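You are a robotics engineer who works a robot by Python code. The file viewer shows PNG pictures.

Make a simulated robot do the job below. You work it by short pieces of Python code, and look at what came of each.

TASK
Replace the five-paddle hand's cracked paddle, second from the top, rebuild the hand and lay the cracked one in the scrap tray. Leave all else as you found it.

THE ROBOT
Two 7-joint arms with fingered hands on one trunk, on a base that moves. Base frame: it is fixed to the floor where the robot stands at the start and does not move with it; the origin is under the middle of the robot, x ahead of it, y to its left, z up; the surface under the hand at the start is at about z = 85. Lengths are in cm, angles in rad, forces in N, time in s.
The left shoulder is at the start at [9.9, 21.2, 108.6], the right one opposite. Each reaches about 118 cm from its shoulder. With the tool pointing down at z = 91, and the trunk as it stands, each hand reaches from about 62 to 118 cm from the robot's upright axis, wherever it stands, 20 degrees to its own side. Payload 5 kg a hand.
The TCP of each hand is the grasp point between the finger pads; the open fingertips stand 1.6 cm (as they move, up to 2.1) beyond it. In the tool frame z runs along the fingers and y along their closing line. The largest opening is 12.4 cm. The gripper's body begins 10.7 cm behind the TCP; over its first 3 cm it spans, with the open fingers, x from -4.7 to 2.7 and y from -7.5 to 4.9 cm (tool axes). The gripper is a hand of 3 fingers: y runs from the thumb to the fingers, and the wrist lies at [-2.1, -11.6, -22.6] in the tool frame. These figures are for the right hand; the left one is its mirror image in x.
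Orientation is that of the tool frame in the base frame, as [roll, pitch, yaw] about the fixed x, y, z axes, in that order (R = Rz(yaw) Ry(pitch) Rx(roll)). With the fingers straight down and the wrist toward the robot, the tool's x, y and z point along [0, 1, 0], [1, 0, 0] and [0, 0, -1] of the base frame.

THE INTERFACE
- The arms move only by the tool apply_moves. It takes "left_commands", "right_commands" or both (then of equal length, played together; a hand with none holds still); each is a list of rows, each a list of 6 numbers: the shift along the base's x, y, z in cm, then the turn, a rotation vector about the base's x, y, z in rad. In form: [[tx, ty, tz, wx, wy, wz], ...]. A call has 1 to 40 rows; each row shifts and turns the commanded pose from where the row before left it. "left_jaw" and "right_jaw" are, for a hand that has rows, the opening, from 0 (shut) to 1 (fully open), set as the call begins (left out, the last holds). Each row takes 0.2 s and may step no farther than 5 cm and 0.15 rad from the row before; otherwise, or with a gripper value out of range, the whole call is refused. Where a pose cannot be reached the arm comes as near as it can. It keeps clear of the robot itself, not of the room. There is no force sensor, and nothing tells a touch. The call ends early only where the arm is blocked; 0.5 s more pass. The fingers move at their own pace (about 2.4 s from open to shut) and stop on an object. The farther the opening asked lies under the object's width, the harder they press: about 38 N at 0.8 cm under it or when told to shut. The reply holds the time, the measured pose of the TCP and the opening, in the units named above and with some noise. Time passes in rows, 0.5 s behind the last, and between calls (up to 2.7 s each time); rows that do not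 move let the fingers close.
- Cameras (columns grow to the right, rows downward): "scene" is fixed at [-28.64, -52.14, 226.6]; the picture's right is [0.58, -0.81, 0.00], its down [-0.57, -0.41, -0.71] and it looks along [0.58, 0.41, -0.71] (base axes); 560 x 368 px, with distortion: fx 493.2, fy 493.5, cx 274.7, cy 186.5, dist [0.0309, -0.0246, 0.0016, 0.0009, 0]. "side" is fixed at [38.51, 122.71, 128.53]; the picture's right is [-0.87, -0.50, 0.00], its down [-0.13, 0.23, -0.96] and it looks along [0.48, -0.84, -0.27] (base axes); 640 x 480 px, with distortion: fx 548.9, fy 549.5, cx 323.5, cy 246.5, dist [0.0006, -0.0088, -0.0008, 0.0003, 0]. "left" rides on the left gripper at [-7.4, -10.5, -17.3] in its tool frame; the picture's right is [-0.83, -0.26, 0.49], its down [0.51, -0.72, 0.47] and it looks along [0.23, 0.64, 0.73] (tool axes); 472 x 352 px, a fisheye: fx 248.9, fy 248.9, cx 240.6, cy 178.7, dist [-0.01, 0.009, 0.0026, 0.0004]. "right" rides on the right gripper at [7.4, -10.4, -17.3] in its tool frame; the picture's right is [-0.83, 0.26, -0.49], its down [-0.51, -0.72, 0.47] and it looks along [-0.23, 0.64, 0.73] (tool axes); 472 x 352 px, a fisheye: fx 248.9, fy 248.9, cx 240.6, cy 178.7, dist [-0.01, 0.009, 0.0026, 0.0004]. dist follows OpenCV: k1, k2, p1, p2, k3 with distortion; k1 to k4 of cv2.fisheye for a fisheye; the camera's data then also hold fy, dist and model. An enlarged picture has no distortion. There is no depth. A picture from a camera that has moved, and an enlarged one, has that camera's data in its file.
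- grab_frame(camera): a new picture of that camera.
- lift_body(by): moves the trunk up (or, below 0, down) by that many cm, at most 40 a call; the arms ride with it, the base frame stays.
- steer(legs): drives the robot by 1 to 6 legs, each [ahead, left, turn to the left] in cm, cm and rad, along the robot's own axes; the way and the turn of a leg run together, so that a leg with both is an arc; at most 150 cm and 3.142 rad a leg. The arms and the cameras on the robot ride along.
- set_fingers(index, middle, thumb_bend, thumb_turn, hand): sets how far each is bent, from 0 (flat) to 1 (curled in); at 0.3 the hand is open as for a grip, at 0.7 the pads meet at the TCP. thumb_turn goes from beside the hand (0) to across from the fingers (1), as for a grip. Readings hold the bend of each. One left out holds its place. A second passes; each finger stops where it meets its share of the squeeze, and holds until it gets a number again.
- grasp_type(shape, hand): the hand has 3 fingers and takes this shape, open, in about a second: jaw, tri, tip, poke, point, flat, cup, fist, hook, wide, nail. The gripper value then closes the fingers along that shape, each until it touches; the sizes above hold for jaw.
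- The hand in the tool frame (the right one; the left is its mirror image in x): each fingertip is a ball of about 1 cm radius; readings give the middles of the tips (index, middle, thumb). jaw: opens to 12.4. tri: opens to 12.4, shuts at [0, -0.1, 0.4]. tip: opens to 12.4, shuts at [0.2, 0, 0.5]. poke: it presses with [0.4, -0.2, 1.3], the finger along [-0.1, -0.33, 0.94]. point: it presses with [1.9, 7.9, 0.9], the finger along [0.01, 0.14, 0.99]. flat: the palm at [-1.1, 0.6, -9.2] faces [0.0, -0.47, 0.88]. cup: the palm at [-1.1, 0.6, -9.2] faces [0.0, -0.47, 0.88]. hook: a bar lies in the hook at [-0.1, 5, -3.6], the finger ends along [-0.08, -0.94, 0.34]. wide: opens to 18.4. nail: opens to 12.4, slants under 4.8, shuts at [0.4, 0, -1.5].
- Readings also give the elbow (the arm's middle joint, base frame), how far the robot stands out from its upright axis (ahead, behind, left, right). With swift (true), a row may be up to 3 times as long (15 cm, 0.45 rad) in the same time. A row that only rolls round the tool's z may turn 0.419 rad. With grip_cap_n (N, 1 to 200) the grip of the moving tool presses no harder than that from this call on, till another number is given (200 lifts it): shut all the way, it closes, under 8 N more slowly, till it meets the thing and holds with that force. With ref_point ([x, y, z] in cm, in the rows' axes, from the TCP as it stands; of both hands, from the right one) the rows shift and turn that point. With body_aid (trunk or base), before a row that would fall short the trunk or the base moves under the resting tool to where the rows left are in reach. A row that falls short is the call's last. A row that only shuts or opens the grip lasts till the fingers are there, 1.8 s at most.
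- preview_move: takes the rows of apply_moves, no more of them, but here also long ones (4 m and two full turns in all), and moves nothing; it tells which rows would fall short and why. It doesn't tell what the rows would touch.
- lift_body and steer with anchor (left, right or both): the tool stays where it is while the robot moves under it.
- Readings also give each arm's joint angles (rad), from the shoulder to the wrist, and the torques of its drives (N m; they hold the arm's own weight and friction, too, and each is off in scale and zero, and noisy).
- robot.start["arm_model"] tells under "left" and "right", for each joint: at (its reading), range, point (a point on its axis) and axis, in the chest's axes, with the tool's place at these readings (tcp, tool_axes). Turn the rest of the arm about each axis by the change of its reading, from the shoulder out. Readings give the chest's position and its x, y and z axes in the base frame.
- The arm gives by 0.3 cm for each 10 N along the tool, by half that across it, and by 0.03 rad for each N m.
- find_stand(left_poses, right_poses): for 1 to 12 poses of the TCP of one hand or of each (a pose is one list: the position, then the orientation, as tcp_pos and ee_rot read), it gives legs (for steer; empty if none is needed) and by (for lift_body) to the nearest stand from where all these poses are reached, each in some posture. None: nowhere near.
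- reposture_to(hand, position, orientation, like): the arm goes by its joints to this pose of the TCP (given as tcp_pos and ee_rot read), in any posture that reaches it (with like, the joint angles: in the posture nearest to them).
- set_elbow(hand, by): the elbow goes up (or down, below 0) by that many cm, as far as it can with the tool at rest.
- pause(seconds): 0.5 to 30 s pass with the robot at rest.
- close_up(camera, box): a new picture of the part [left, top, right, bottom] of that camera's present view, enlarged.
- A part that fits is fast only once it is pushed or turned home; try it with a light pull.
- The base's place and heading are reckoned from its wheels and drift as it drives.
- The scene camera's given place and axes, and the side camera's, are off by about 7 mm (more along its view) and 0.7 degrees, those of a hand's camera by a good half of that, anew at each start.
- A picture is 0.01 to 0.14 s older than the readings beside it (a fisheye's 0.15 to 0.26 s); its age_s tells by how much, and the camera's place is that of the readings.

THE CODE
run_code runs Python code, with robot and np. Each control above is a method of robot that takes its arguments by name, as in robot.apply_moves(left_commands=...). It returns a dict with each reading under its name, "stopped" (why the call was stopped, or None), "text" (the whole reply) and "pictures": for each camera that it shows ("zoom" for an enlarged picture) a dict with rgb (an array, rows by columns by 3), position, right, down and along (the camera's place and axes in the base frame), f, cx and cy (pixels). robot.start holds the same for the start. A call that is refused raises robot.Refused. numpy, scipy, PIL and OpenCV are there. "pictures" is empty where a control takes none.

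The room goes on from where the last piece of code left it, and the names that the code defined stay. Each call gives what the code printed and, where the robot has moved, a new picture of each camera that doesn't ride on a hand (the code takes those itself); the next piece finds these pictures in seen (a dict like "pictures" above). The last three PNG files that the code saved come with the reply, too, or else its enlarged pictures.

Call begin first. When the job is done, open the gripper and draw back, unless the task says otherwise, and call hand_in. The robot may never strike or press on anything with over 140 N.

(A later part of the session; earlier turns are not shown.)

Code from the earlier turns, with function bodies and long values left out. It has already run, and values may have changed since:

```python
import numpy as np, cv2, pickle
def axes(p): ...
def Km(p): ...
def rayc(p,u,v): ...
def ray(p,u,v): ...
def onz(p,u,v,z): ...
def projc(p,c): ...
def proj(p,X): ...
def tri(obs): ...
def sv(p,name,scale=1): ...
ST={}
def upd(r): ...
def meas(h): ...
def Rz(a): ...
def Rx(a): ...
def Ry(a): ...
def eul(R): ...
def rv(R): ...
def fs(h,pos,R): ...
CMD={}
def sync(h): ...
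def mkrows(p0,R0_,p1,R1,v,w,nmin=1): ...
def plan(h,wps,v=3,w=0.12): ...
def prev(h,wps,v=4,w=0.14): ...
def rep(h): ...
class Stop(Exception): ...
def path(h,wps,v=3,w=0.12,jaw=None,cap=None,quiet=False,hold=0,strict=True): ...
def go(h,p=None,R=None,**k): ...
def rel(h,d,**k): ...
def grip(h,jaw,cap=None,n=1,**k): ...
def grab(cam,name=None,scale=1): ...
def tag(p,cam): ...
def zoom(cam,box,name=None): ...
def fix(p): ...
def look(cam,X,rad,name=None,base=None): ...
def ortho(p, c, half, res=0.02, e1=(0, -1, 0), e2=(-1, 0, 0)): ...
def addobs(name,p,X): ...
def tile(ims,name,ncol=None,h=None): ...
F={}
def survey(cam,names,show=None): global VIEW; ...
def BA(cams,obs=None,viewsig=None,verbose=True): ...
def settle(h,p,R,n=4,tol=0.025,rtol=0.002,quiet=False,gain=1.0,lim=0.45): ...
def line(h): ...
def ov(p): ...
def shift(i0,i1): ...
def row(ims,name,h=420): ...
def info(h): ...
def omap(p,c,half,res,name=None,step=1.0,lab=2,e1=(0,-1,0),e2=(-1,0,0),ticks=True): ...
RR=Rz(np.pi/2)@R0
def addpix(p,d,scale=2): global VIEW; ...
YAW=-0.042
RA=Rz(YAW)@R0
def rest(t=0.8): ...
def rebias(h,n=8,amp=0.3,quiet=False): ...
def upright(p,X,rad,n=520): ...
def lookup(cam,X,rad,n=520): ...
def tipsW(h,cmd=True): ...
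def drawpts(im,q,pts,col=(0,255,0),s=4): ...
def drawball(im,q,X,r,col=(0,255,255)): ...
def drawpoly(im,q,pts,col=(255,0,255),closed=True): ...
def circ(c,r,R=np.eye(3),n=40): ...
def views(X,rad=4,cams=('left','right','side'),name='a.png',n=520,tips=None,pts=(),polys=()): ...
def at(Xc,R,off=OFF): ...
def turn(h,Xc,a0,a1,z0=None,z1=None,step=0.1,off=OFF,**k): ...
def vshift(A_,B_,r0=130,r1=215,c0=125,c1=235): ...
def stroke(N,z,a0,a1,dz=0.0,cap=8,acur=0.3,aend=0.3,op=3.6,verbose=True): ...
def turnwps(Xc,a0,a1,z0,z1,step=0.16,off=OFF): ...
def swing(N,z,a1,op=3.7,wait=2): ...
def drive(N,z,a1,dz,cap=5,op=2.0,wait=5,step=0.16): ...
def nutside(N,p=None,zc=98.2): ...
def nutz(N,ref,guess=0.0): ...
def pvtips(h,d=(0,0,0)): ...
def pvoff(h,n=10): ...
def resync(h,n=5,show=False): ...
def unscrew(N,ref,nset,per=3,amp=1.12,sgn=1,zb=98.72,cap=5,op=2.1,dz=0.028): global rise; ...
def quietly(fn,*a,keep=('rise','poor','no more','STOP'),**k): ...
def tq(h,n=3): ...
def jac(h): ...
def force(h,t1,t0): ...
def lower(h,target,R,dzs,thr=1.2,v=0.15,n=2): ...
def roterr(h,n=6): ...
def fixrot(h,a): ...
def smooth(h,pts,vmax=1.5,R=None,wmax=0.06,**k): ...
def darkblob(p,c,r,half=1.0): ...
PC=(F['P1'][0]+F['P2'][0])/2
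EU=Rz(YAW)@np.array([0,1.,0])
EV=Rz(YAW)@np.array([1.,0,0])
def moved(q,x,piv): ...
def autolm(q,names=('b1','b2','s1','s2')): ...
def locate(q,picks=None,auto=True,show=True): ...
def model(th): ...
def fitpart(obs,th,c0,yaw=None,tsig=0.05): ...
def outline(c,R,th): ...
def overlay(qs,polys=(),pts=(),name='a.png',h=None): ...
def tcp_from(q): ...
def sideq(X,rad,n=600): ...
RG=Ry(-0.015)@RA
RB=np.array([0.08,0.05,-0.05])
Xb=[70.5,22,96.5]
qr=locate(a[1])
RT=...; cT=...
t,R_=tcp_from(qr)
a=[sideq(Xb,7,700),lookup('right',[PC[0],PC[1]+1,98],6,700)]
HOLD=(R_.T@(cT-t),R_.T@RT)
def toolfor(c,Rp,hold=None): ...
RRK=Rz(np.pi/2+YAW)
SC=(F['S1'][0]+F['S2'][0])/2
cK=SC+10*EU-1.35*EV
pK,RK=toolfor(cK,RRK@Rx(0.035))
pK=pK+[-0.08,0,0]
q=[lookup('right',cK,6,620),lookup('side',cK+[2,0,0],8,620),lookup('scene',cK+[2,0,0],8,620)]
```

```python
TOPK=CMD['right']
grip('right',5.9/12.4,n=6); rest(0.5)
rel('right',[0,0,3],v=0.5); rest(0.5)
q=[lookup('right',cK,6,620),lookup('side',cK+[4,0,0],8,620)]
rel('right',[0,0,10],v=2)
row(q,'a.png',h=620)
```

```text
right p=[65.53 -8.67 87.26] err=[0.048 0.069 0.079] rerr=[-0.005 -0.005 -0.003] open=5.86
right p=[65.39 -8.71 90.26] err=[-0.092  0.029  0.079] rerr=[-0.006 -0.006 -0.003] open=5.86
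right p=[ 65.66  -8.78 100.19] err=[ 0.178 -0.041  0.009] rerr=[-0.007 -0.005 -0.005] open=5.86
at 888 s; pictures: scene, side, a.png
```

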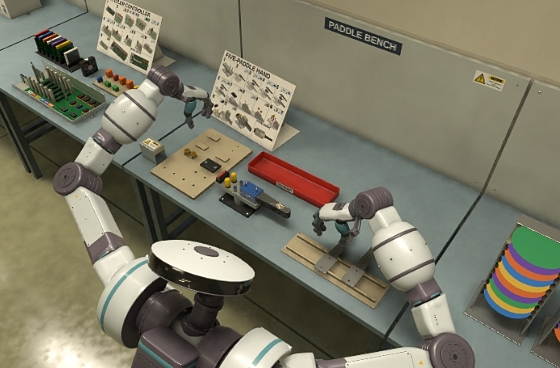

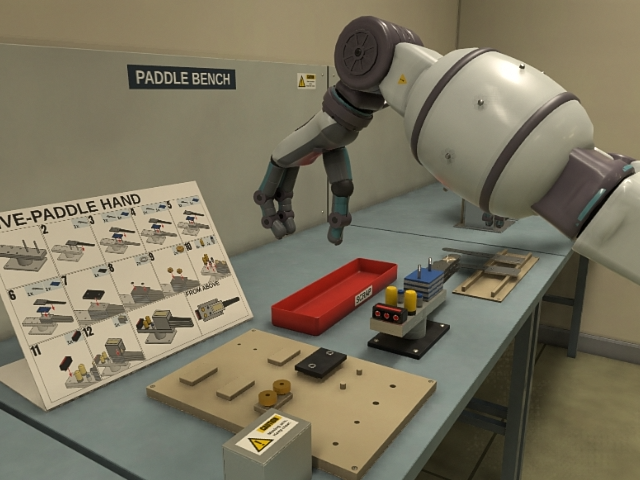

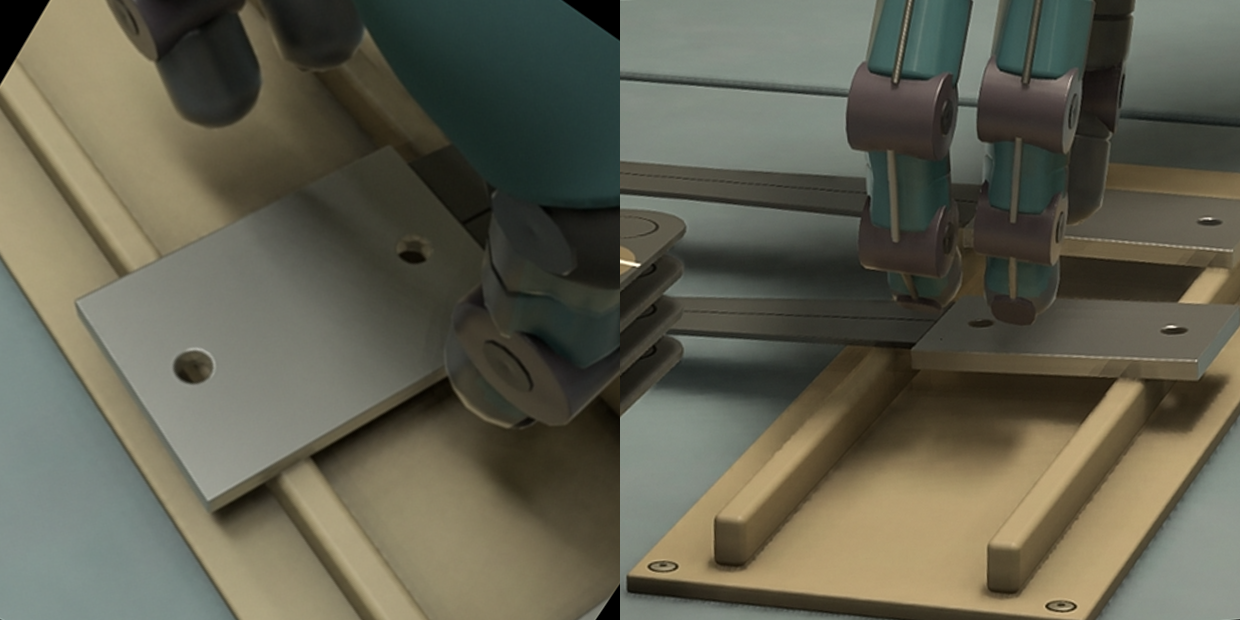

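```python
path('right',[([82,-5,103],RR),([82,9,98],RR)],jaw=0.5)
go('left',[PC[0],PC[1],106],RA,jaw=5.9/12.4); e=roterr('left'); print(e); fixrot('left',e[0]); resync('left',10,True)
GL=PC-0.3*EU
go('left',None,Rz(0.04)@RG,quiet=True); go('left',[GL[0],GL[1],99.5],RG,v=1.2); rest()
QA=[lookup('left',[PC[0],PC[1],96],7,620),lookup('right',[PC[0],PC[1],96],6,620),sideq([PC[0],PC[1],96],6,620)]
overlay(QA,pts=[F[k][0] for k in ('P1','P2','b1','b2','s2','dC')])
print(autolm(QA[0]))
```

```text
right p=[81.81  8.96 97.93] err=[-0.19 -0.04 -0.07] rerr=[-0.009 -0.     0.002] open=6.12
left p=[ 70.84  28.25 106.1 ] err=[-0.046  0.026  0.1  ] rerr=[0.002 0.001 0.003] open=5.99
(array([-0.001,  0.001,  0.002]), array([-0.08 , -0.012,  0.213]), array([0.001, 0.001, 0.001]))
resync left [-0.156  0.036  0.063]
left p=[70.8  27.84 99.48] err=[-0.073 -0.084 -0.02 ] rerr=[-0.001  0.003  0.   ] open=5.99
{'s2': (np.float64(253.23898803139747), np.float64(604.5351813485805))}
at 903 s; pictures: scene, side, a.png
```

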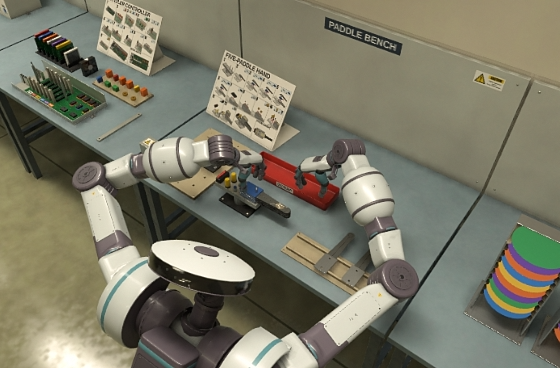

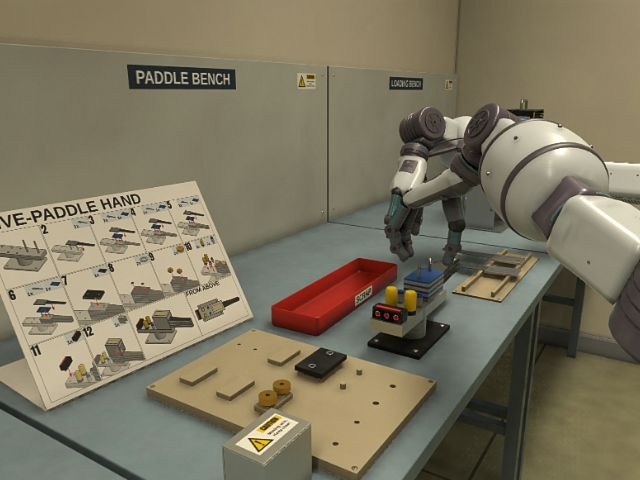

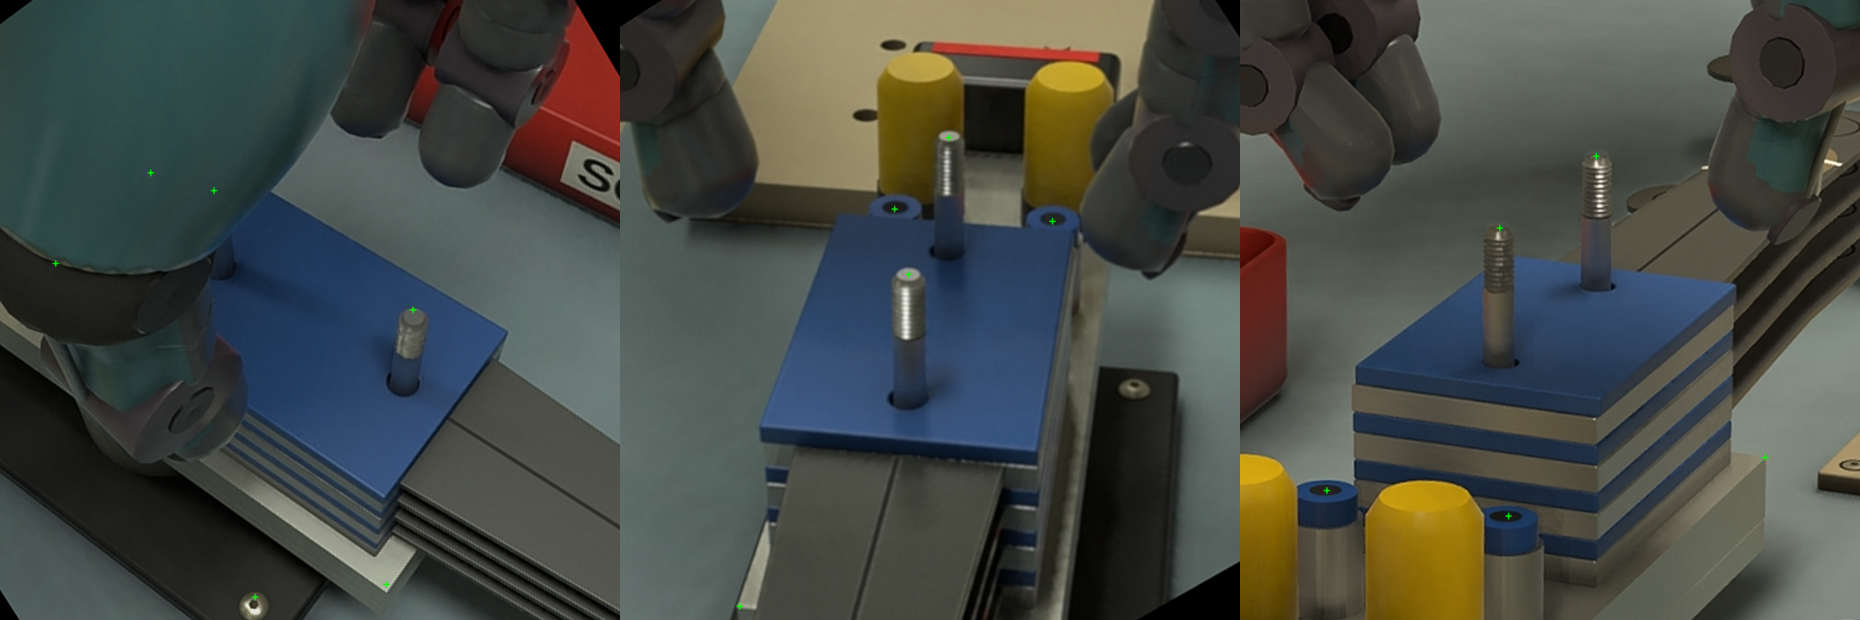

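```python
ql=locate(QA[0],dict(P2=(413,317),s2=(254,604),dC=(387,591)),auto=False); t,R_=tcp_from(ql); print(t,CMD['left'][0],rv(R_@RG.T)*1000)
ims=[]
for q in (ql,QA[1],QA[2]):
    im=q['rgb'].copy()
    for T in tipsW('left'): drawball(im,q,T,1.0,(0,255,255))
    for T in t+np.array(ST['left_fingertips'])@R_.T: drawball(im,q,T,1.0,(255,0,255))
    ims.append(im[:480])
row(ims,'a.png',h=480)
```

```text
left camera shift [0.135 0.092 0.036] [ 0.638 -2.337 -1.709] {'P2': [0.0, -0.0], 's2': [0.01, -0.01], 'dC': [-0.01, 0.01]}
[70.817 27.802 99.725] [70.873 27.924 99.5  ] [-0.869  2.199 -2.459]
at 903 s; pictures: a.png
```

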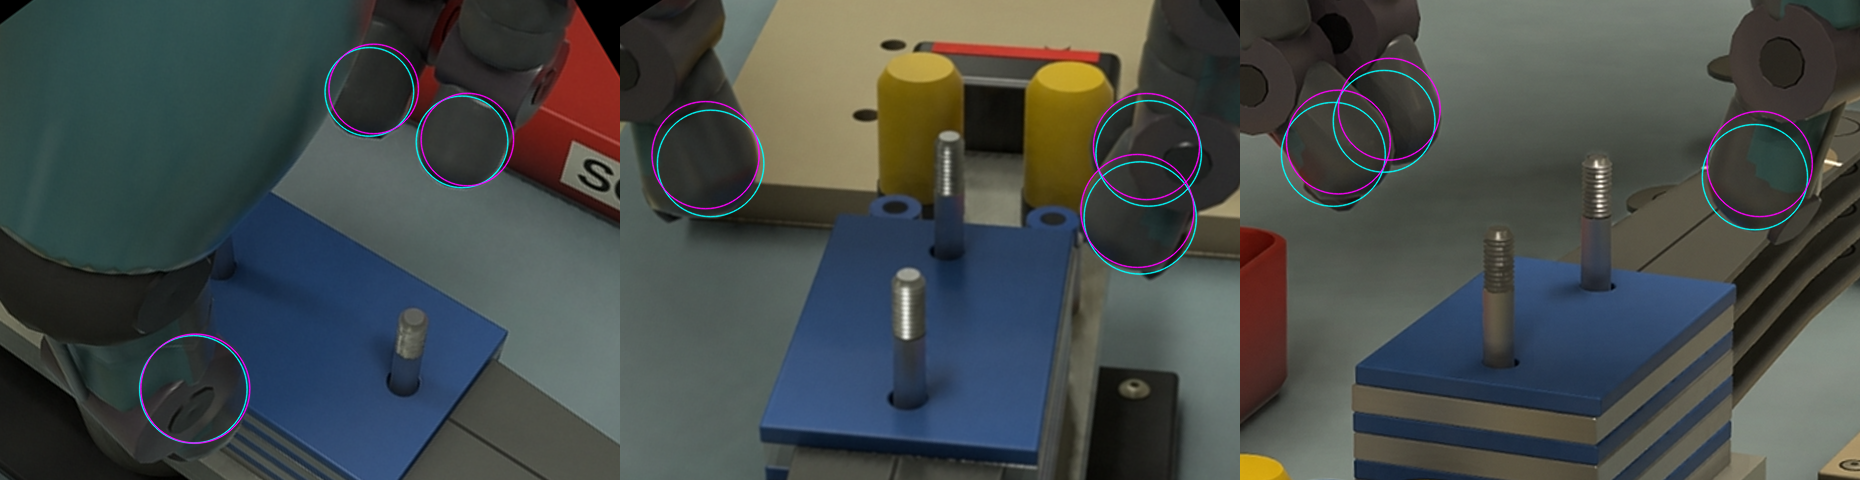

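```python
go('left',[GL[0]+0.03,GL[1],95.95],RG,v=0.6); T0=tq('left',3); info('left')
grip('left',0,cap=6,n=8); print(force('left',tq('left',2),T0)); info('left')
X_=[PC[0],PC[1],96]
q0=[sideq(X_,5.5,520)];q1=[lookup('right',X_,5.5,520)]
for i in range(2):
    rel('left',[0,0,0.3],v=0.1,quiet=True); print(force('left',tq('left',2),T0),meas('left')[0]); info('left'); q0.append(sideq(X_,5.5,520)); q1.append(lookup('right',X_,5.5,520))
tile(q0+q1,'a.png',ncol=3)
```

```text
left p=[70.84 28.   95.94] err=[-0.063  0.076 -0.01 ] rerr=[-0.001  0.003  0.   ] open=5.99
left open 5.99 tips [[-0.85, 3.92, 0.48], [1.57, 3.95, 0.49], [-0.01, -4.08, 0.37]] tq [24.98, 2.44, 17.2, 1.8, -0.98, 1.0, -0.06]
left p=[70.89 27.99 95.96] err=[-0.013  0.066  0.01 ] rerr=[-0.001  0.003  0.   ] open=4.68
[ 1.511 -0.27  -0.117]
left open 4.68 tips [[-0.8, 3.33, 0.32], [1.68, 3.27, 0.52], [0.05, -3.3, 0.42]] tq [24.79, 2.67, 17.51, 2.2, -0.71, 0.71, -0.14]
[ 0.549  0.768 -0.786] [70.96 27.85 96.29]
left open 4.68 tips [[-0.84, 3.28, 0.55], [1.53, 3.24, 0.37], [-0.03, -3.42, 0.31]] tq [25.13, 1.58, 17.08, 2.24, -0.69, 1.17, 0.0]
[ 0.53   0.302 -0.476] [70.9  27.81 96.57]
left open 4.68 tips [[-0.93, 3.28, 0.52], [1.53, 3.24, 0.37], [0.03, -3.33, 0.27]] tq [25.47, 1.95, 17.66, 1.86, -0.84, 1.0, -0.07]
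at 914 s; pictures: scene, side, a.png
```

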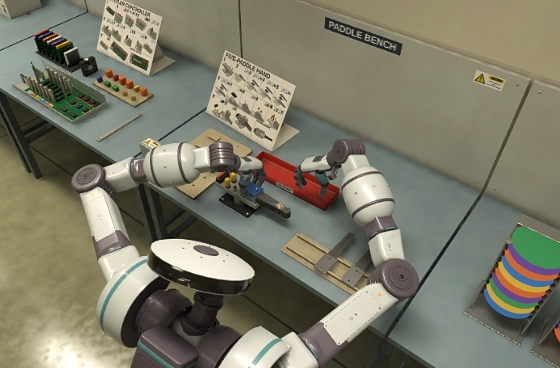

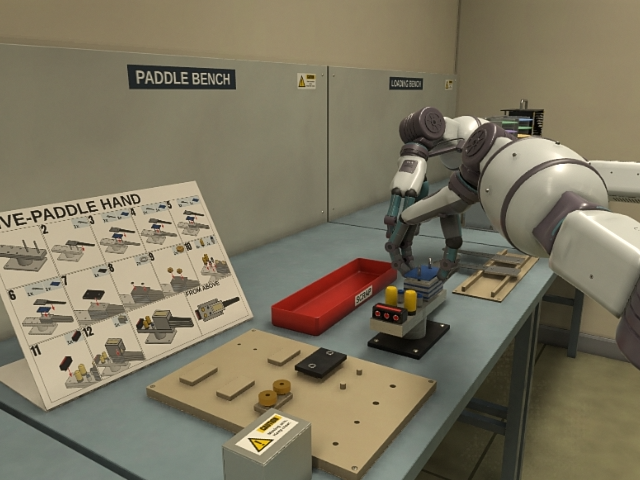

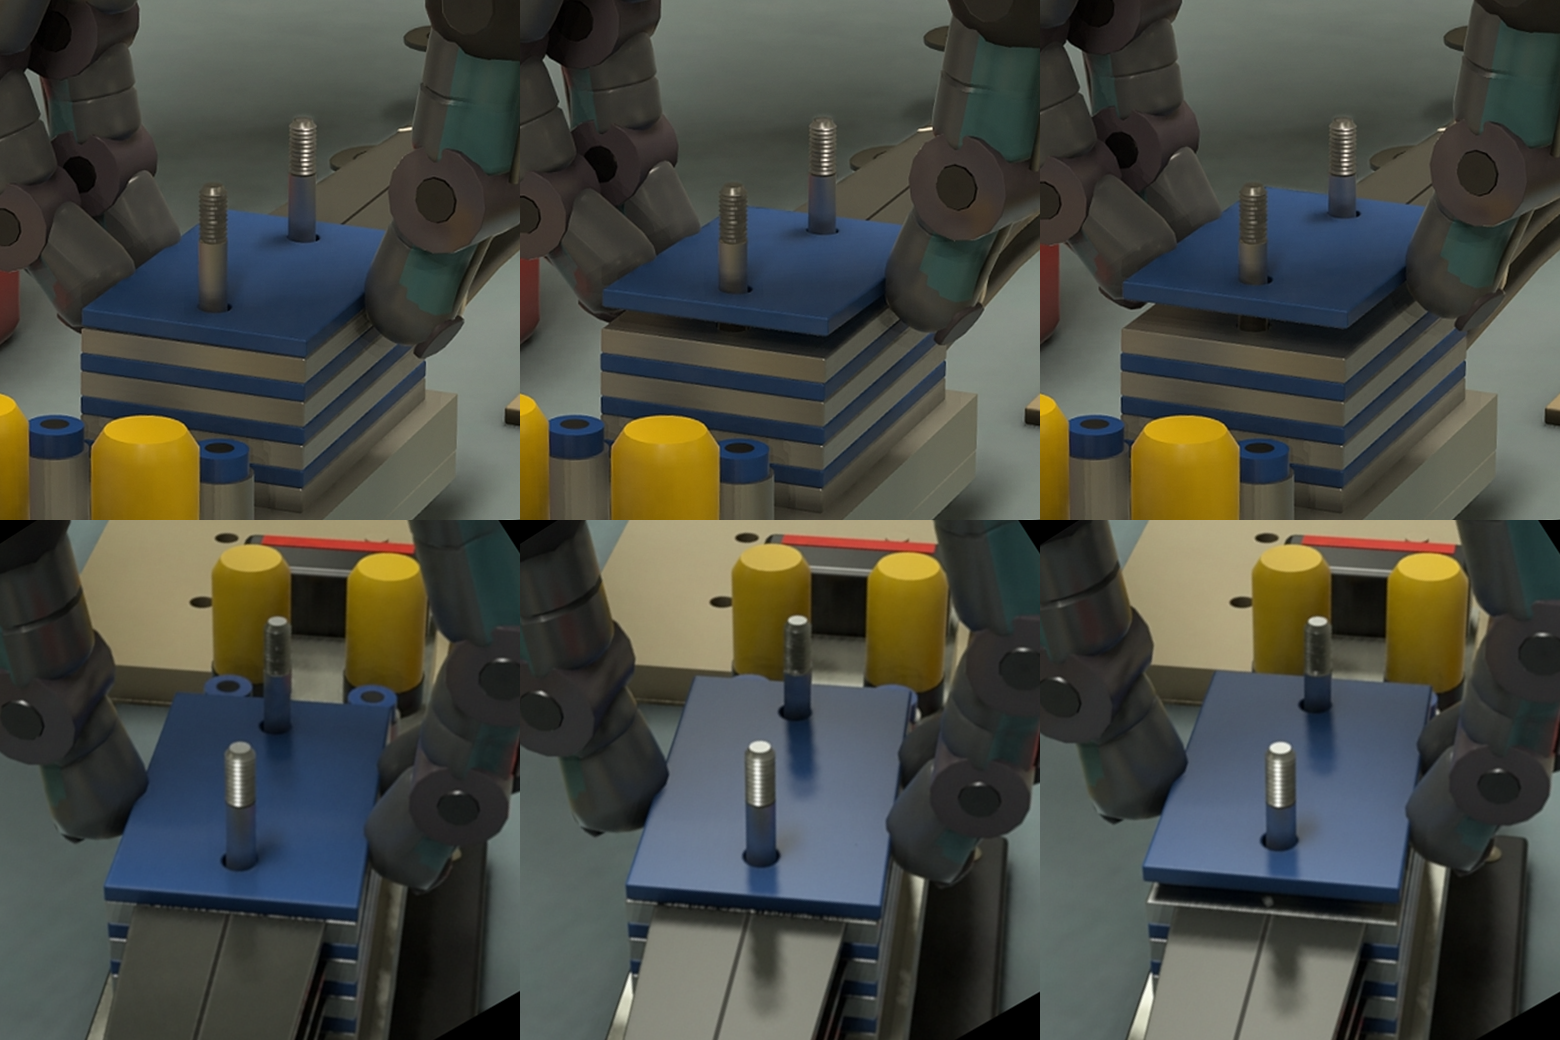

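```python
rel('left',[0.03,0,3.0],v=0.12); rest(); info('left')
a=[lookup('left',[PC[0],PC[1],98.5],5.5,420),lookup('right',[PC[0],PC[1],98],5.5,420),sideq([PC[0],PC[1],98],5.5,420)]
row(a,'b.png')
PS_=np.array([85.85,66.45-0.3,87.22+(95.95-95.35)])
smooth('left',[[GL[0],GL[1],104]]); smooth('left',[[PS_[0],PS_[1],103]],vmax=2); resync('left',10,True); smooth('left',[PS_+[0,0,2.5]]); rest(); info('left')
views(PS_,6.5,cams=('left','side'));
```

```text
left p=[70.84 27.89 99.82] err=[-0.093 -0.034  0.27 ] rerr=[-0.001  0.003  0.001] open=4.68
left open 4.68 tips [[-0.93, 3.28, 0.52], [1.53, 3.24, 0.37], [0.03, -3.33, 0.27]] tq [25.35, 1.12, 17.34, 0.92, -0.99, 1.01, 0.0]
left p=[ 70.9   27.9  104.19] err=[ 0.027 -0.024  0.19 ] rerr=[-0.001  0.003  0.001] open=4.68
left p=[ 85.8   66.05 103.05] err=[-0.05 -0.1   0.05] rerr=[ 0.    -0.003 -0.002] open=4.68
resync left [-0.049  0.023  0.136]
left p=[85.86 66.   90.38] err=[ 0.01 -0.15  0.06] rerr=[ 0.001 -0.003 -0.002] open=4.68
left open 4.68 tips [[-0.93, 3.28, 0.52], [1.53, 3.24, 0.37], [0.03, -3.33, 0.27]] tq [28.97, 7.22, 17.55, 5.21, 0.13, 1.3, -0.04]
at 932 s; pictures: scene, side, b.png, a.png
```

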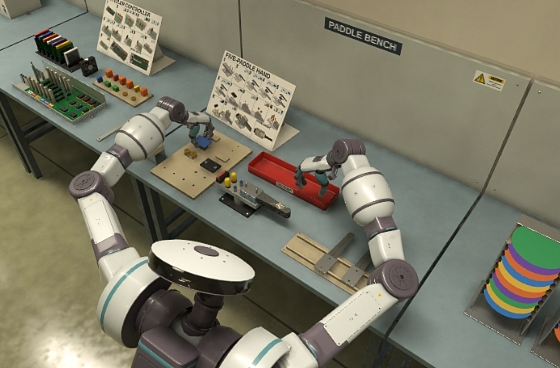

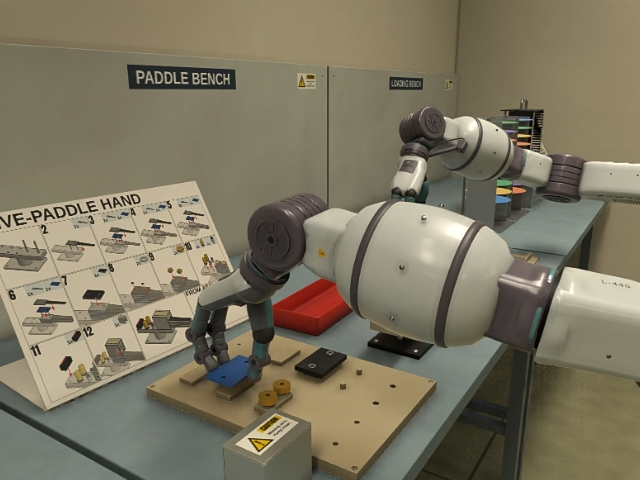

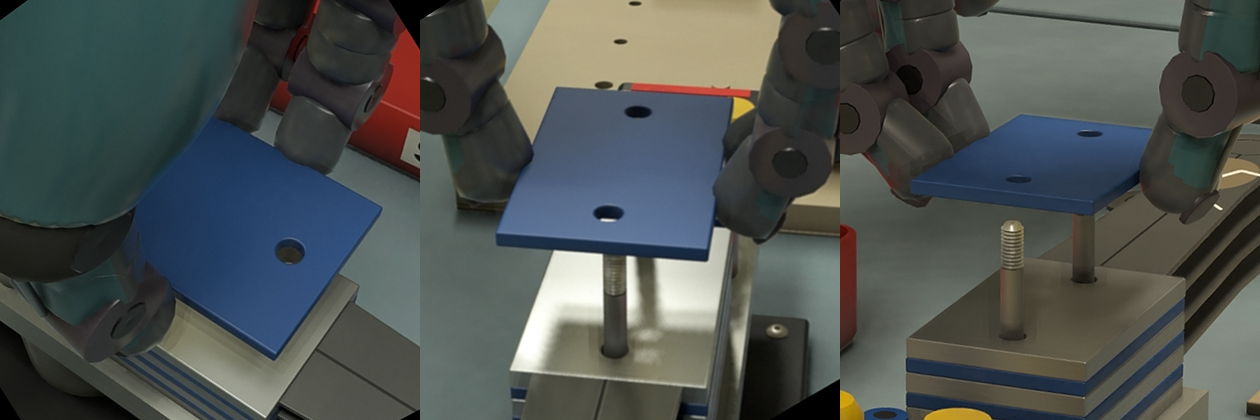

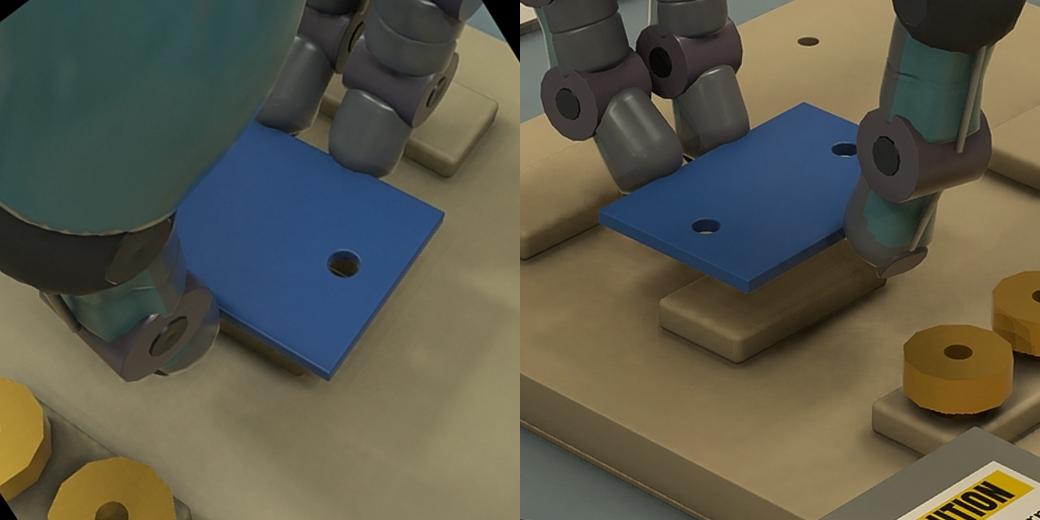

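```python
smooth('left',[[84,64,100],[78,58,110]],vmax=2); info('left')
GP=PC-1.65*EU
path('right',[([80,6,106],RR),([72,18,106],RG)],jaw=5.9/12.4); go('right',[GP[0],GP[1],103],RG); e=roterr('right'); print(e); fixrot('right',e[0]); resync('right',10,True)
go('right',None,Rz(0.04)@RG,quiet=True); go('right',np.array([GP[0],GP[1],99.0])+RB,RG,v=1); rest()
QA=[lookup('right',[PC[0],PC[1]+1.5,95.5],7,700),sideq([PC[0],PC[1],96],6,700)]
qr=locate(QA[0]); t,R_=tcp_from(qr); print(t,CMD['right'][0],rv(R_@RG.T)*1000)
ims=[]
for q in (qr,QA[1]):
    im=q['rgb'].copy()
    for T in tipsW('right'): drawball(im,q,T,1.0,(0,255,255))
    for pl in outline(np.array([PC[0],PC[1],95.35]),Rz(YAW),0.52): drawpoly(im,q,pl)
    ims.append(im)
row(ims,'a.png',h=700)
```

```text
left p=[ 78.02  57.86 109.94] err=[ 0.02 -0.14 -0.06] rerr=[-0.003  0.004  0.   ] open=4.66
left open 4.66 tips [[-0.93, 3.28, 0.52], [1.44, 3.33, 0.49], [0.09, -3.42, 0.33]] tq [25.68, -1.55, 16.59, 3.87, -0.11, 1.29, -0.09]
right p=[ 71.95  18.05 106.01] err=[-0.05  0.05  0.01] rerr=[0.002 0.002 0.001] open=5.85
right p=[ 70.73  26.72 102.87] err=[-0.087  0.144 -0.13 ] rerr=[-0.     0.004 -0.002] open=5.85
(array([-0.002,  0.003, -0.   ]), array([0.021, 0.074, 0.08 ]), array([0.001, 0.001, 0.   ]))
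resync right [-0.073 -0.015  0.042]
right p=[70.89 26.55 98.97] err=[-0.007 -0.076  0.02 ] rerr=[-0.003  0.001  0.001] open=5.85
right camera shift [-0.231  0.048 -0.003] [ 0.038 -0.307  0.311] {'b1': [0.0, -0.01], 'b2': [0.0, 0.01]}
[70.907 26.632 99.066] [70.897 26.626 98.95 ] [-0.603  0.469  0.027]
at 953 s; pictures: scene, side, a.png
```

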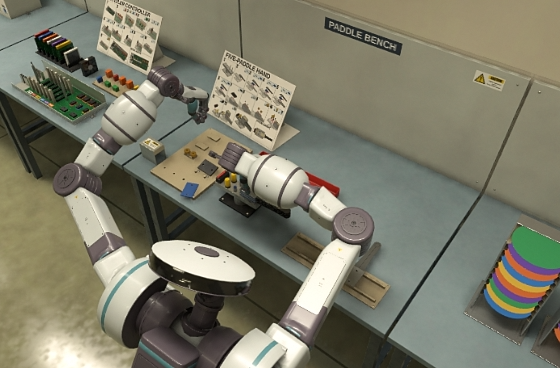

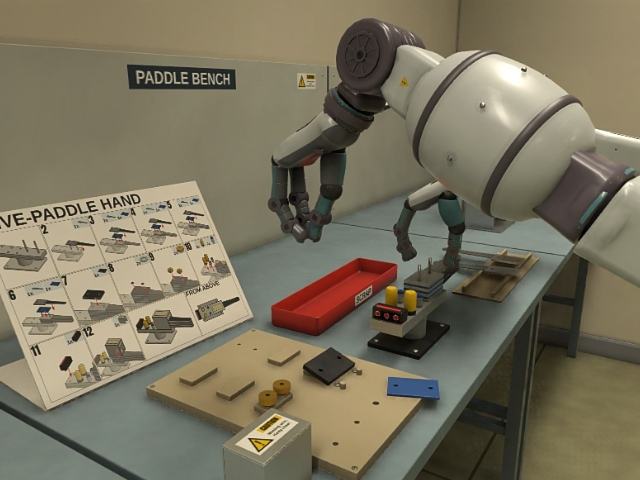

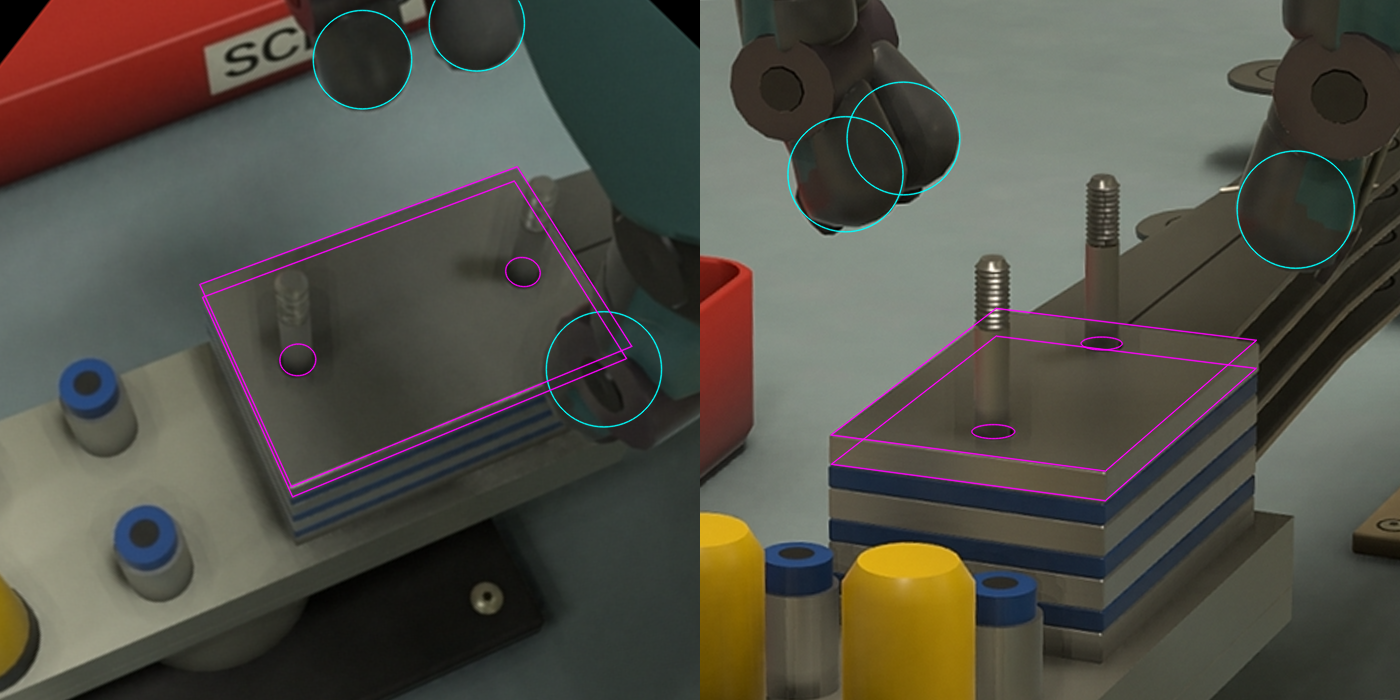

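```python
info('left'); print(rep('left'))
a=lookup('side',[72,54,87],11,800); b=lookup('scene',[72,54,87],13,800); row([a,b],'a.png',h=800)
f=grab('left','b.png',2)
```

```text
left open 0.0 tips [[-0.75, 0.58, 0.48], [1.64, 0.42, 0.45], [0.01, -0.73, 0.31]] tq [24.89, -3.2, 17.25, 3.6, -0.16, 1.37, -0.11]
left p=[ 78.04  57.95 110.08] err=[ 0.04 -0.05  0.08] rerr=[-0.003  0.004  0.   ] open=0.00
at 953 s; pictures: a.png, b.png
```

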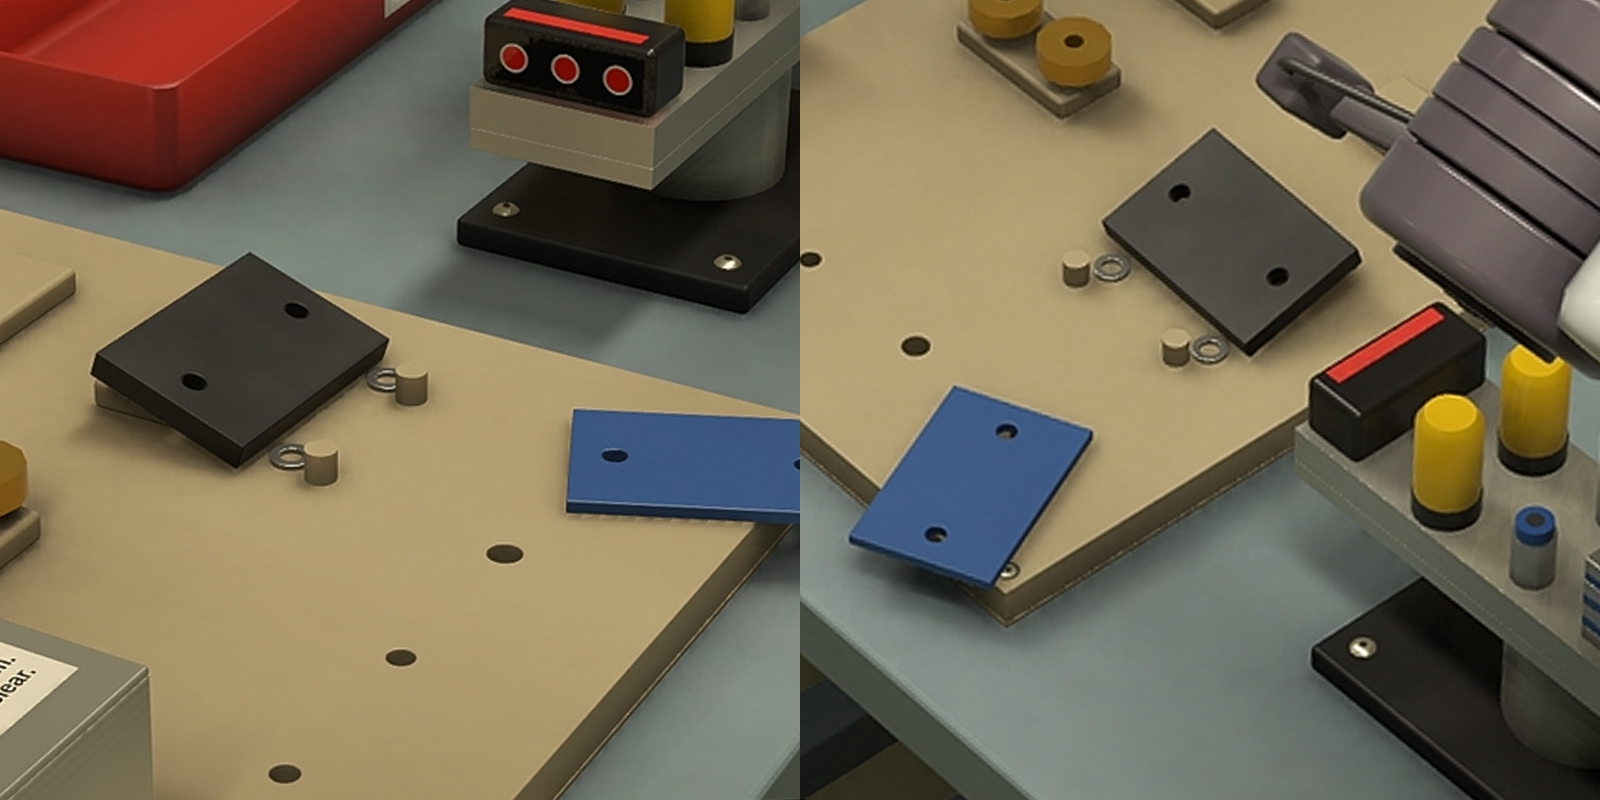

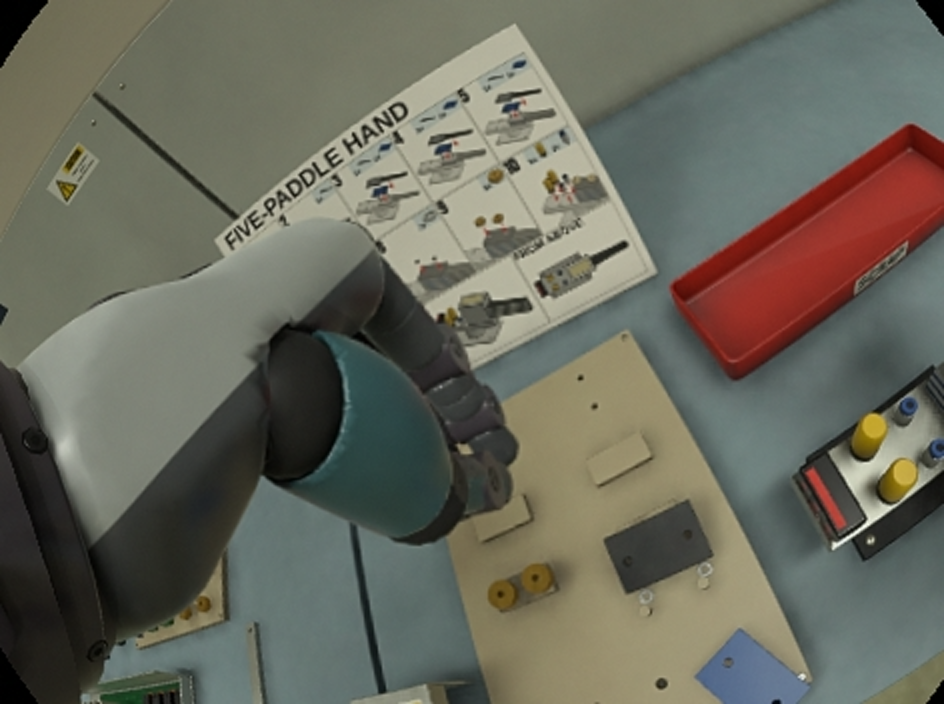

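```python
grip('left',0.2,cap=6,n=4,quiet=True); grip('left',0,cap=6,n=8,quiet=True); rest(2); info('left')
rel('right',[0,0,0.5],quiet=True); rest(2); info('left')
grip('right',6.2/12.4,quiet=True); rest(2); info('left')
grip('right',5.9/12.4,cap=12,quiet=True); rest(2); info('left')
rest(10); info('left')
grip('left',0,cap=25,n=4,quiet=True); rest(1); info('left')
grip('left',0.5,cap=6,n=4,quiet=True)
```

```text
left open 0.0 tips [[-0.93, 0.65, 0.44], [1.55, 0.42, 0.41], [0.01, -0.8, 0.37]] tq [25.26, -2.67, 16.98, 3.64, -0.18, 1.35, -0.12]
left open 0.0 tips [[-0.93, 0.65, 0.44], [1.55, 0.42, 0.41], [0.01, -0.8, 0.37]] tq [25.01, -3.11, 16.8, 3.85, -0.18, 1.36, -0.1]
left open 0.0 tips [[-0.93, 0.65, 0.44], [1.55, 0.42, 0.41], [0.01, -0.8, 0.37]] tq [24.68, -2.84, 17.02, 3.81, -0.14, 1.33, -0.06]
left open 0.0 tips [[-0.93, 0.65, 0.44], [1.55, 0.42, 0.41], [0.01, -0.8, 0.37]] tq [24.84, -2.67, 16.84, 3.5, -0.22, 1.35, -0.05]
left open 0.0 tips [[-0.93, 0.65, 0.44], [1.55, 0.42, 0.41], [0.01, -0.8, 0.37]] tq [25.06, -2.74, 17.02, 3.85, -0.11, 1.32, -0.13]
left open 0.0 tips [[-1.23, -0.07, 0.24], [1.62, 0.5, 0.39], [0.24, 0.2, 0.04]] tq [25.2, -2.62, 16.77, 3.5, -0.07, 1.32, -0.03]
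at 981 s; pictures: scene, side
```

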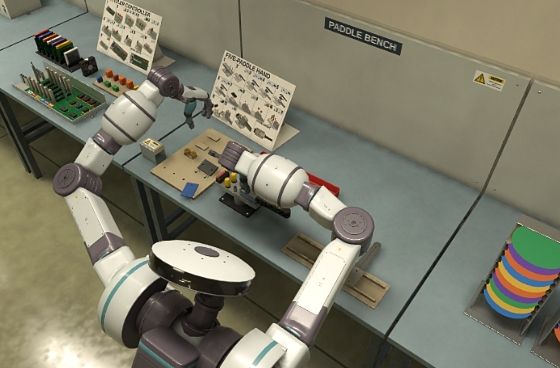

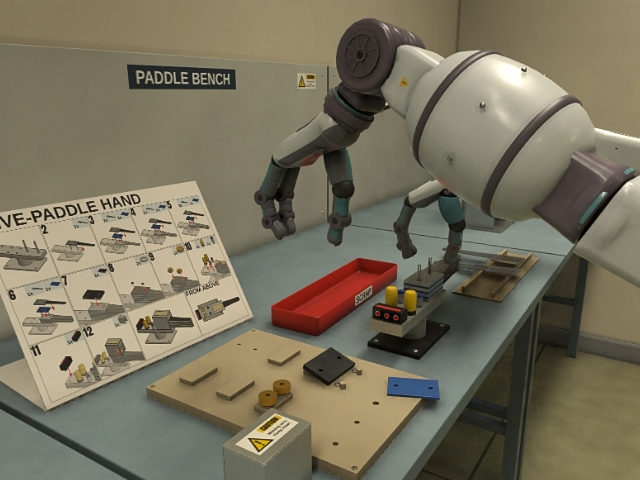

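```python
resync('right',10,True)
go('right',[GP[0]+0.10,GP[1]+0.05,95.38],RG,v=0.6); T0=tq('right',3); info('right')
grip('right',0,cap=12,n=8); print(force('right',tq('right',2),T0)); info('right')
X_=[PC[0],PC[1],95.8]
q0=[sideq(X_,5.5,560)]
for i in range(2):
    rel('right',[0,0,0.4],v=0.1,quiet=True); print(force('right',tq('right',2),T0),meas('right')[0]); info('right'); q0.append(sideq(X_,5.5,560))
row(q0,'a.png',h=560)
```

```text
resync right [ 0.045  0.061 -0.007]
right p=[71.01 26.51 95.23] err=[ 0.093 -0.116 -0.15 ] rerr=[-0.     0.003  0.   ] open=5.93
right open 5.93 tips [[0.78, 3.86, 0.5], [-1.6, 3.93, 0.52], [-0.06, -4.11, 0.36]] tq [57.14, 2.6, 26.06, -6.29, -0.84, 0.14, 0.13]
right p=[71.02 26.52 95.27] err=[ 0.103 -0.106 -0.11 ] rerr=[-0.001  0.     0.001] open=4.20
[ 0.073 -0.373  0.098]
right open 4.2 tips [[0.78, 3.0, 0.49], [-1.53, 2.98, 0.5], [0.05, -3.36, 0.35]] tq [56.25, 1.35, 25.48, -5.06, -0.89, 0.29, 0.2]
[ 1.659 -0.582 -3.293] [71.   26.59 95.71]
right open 4.02 tips [[0.85, 2.72, 0.4], [-1.69, 2.67, 0.41], [0.01, -3.21, 0.33]] tq [57.95, 0.76, 27.74, -5.23, -0.71, 0.38, 0.16]
[ 3.641 -0.082 -4.098] [70.93 26.66 96.18]
right open 4.0 tips [[0.85, 2.72, 0.4], [-1.58, 2.75, 0.45], [-0.03, -3.12, 0.32]] tq [57.71, 2.02, 28.83, -3.59, -0.69, 0.11, 0.19]
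at 991 s; pictures: scene, side, a.png
```

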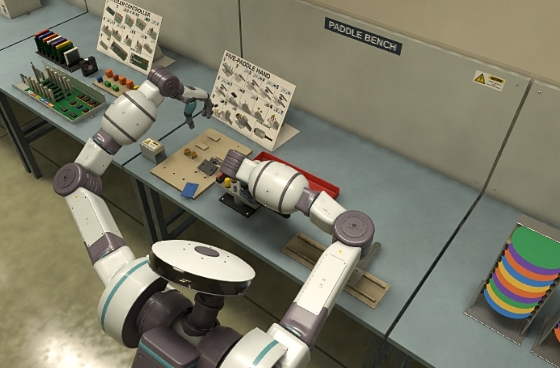

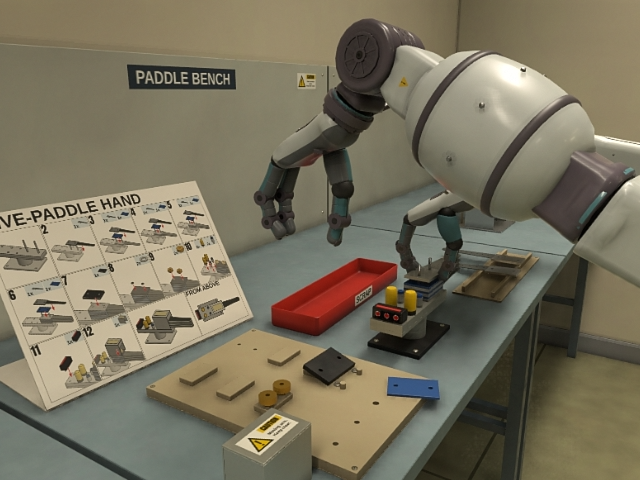

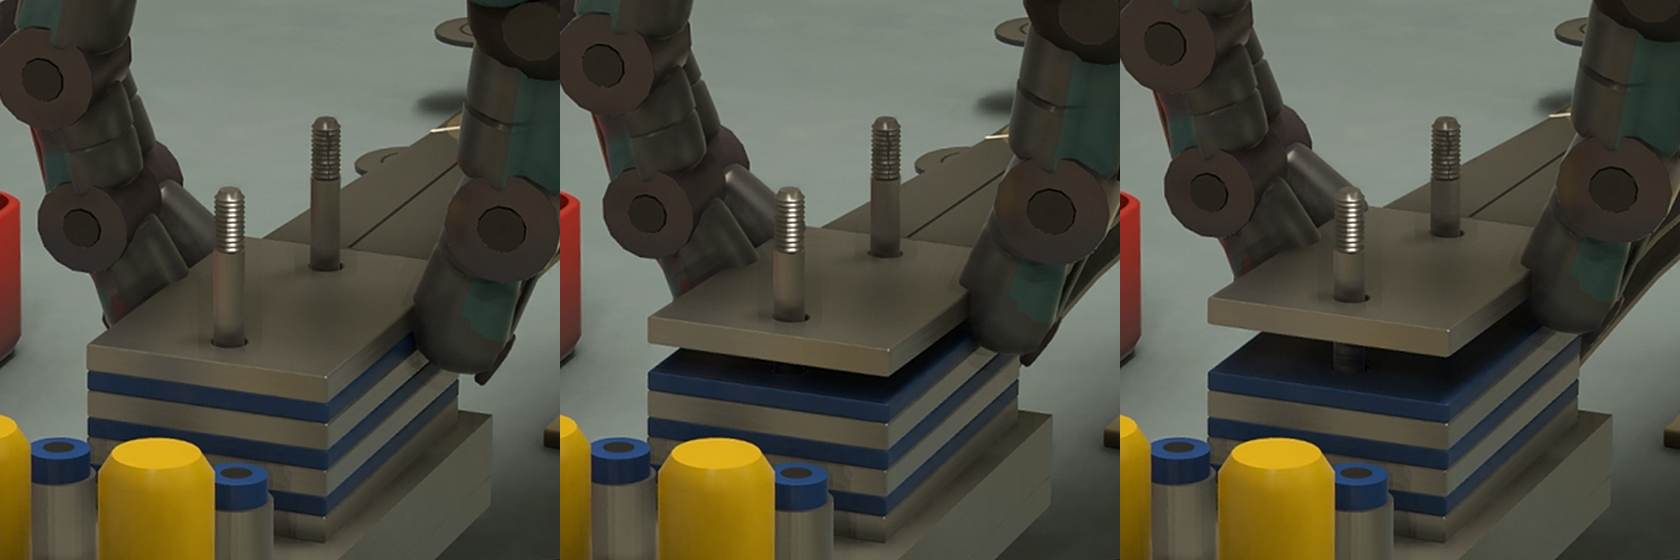

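```python
rel('right',[0.12,0,0.4],v=0.1); print(force('right',tq('right',1),T0))
rel('right',[0,0,3.0],v=0.15); rest(0.6); info('right')
a=[lookup('right',[PC[0],PC[1]+1,98],6.5,800),sideq([70.7,26,98],6,800)]; row(a,'a.png',h=800)
```

```text
right p=[70.94 26.59 96.65] err=[-0.097 -0.036  0.07 ] rerr=[-0.001  0.002  0.   ] open=4.00
[ 1.29  -0.274 -3.884]
right p=[71.23 26.56 99.59] err=[ 0.193 -0.066  0.01 ] rerr=[-0.001  0.002  0.   ] open=3.85
right open 3.85 tips [[0.76, 2.69, 0.39], [-1.56, 2.62, 0.36], [0.13, -3.18, 0.4]] tq [56.42, 2.46, 27.58, -4.65, -0.98, 0.48, 0.0]
at 998 s; pictures: scene, side, a.png
```

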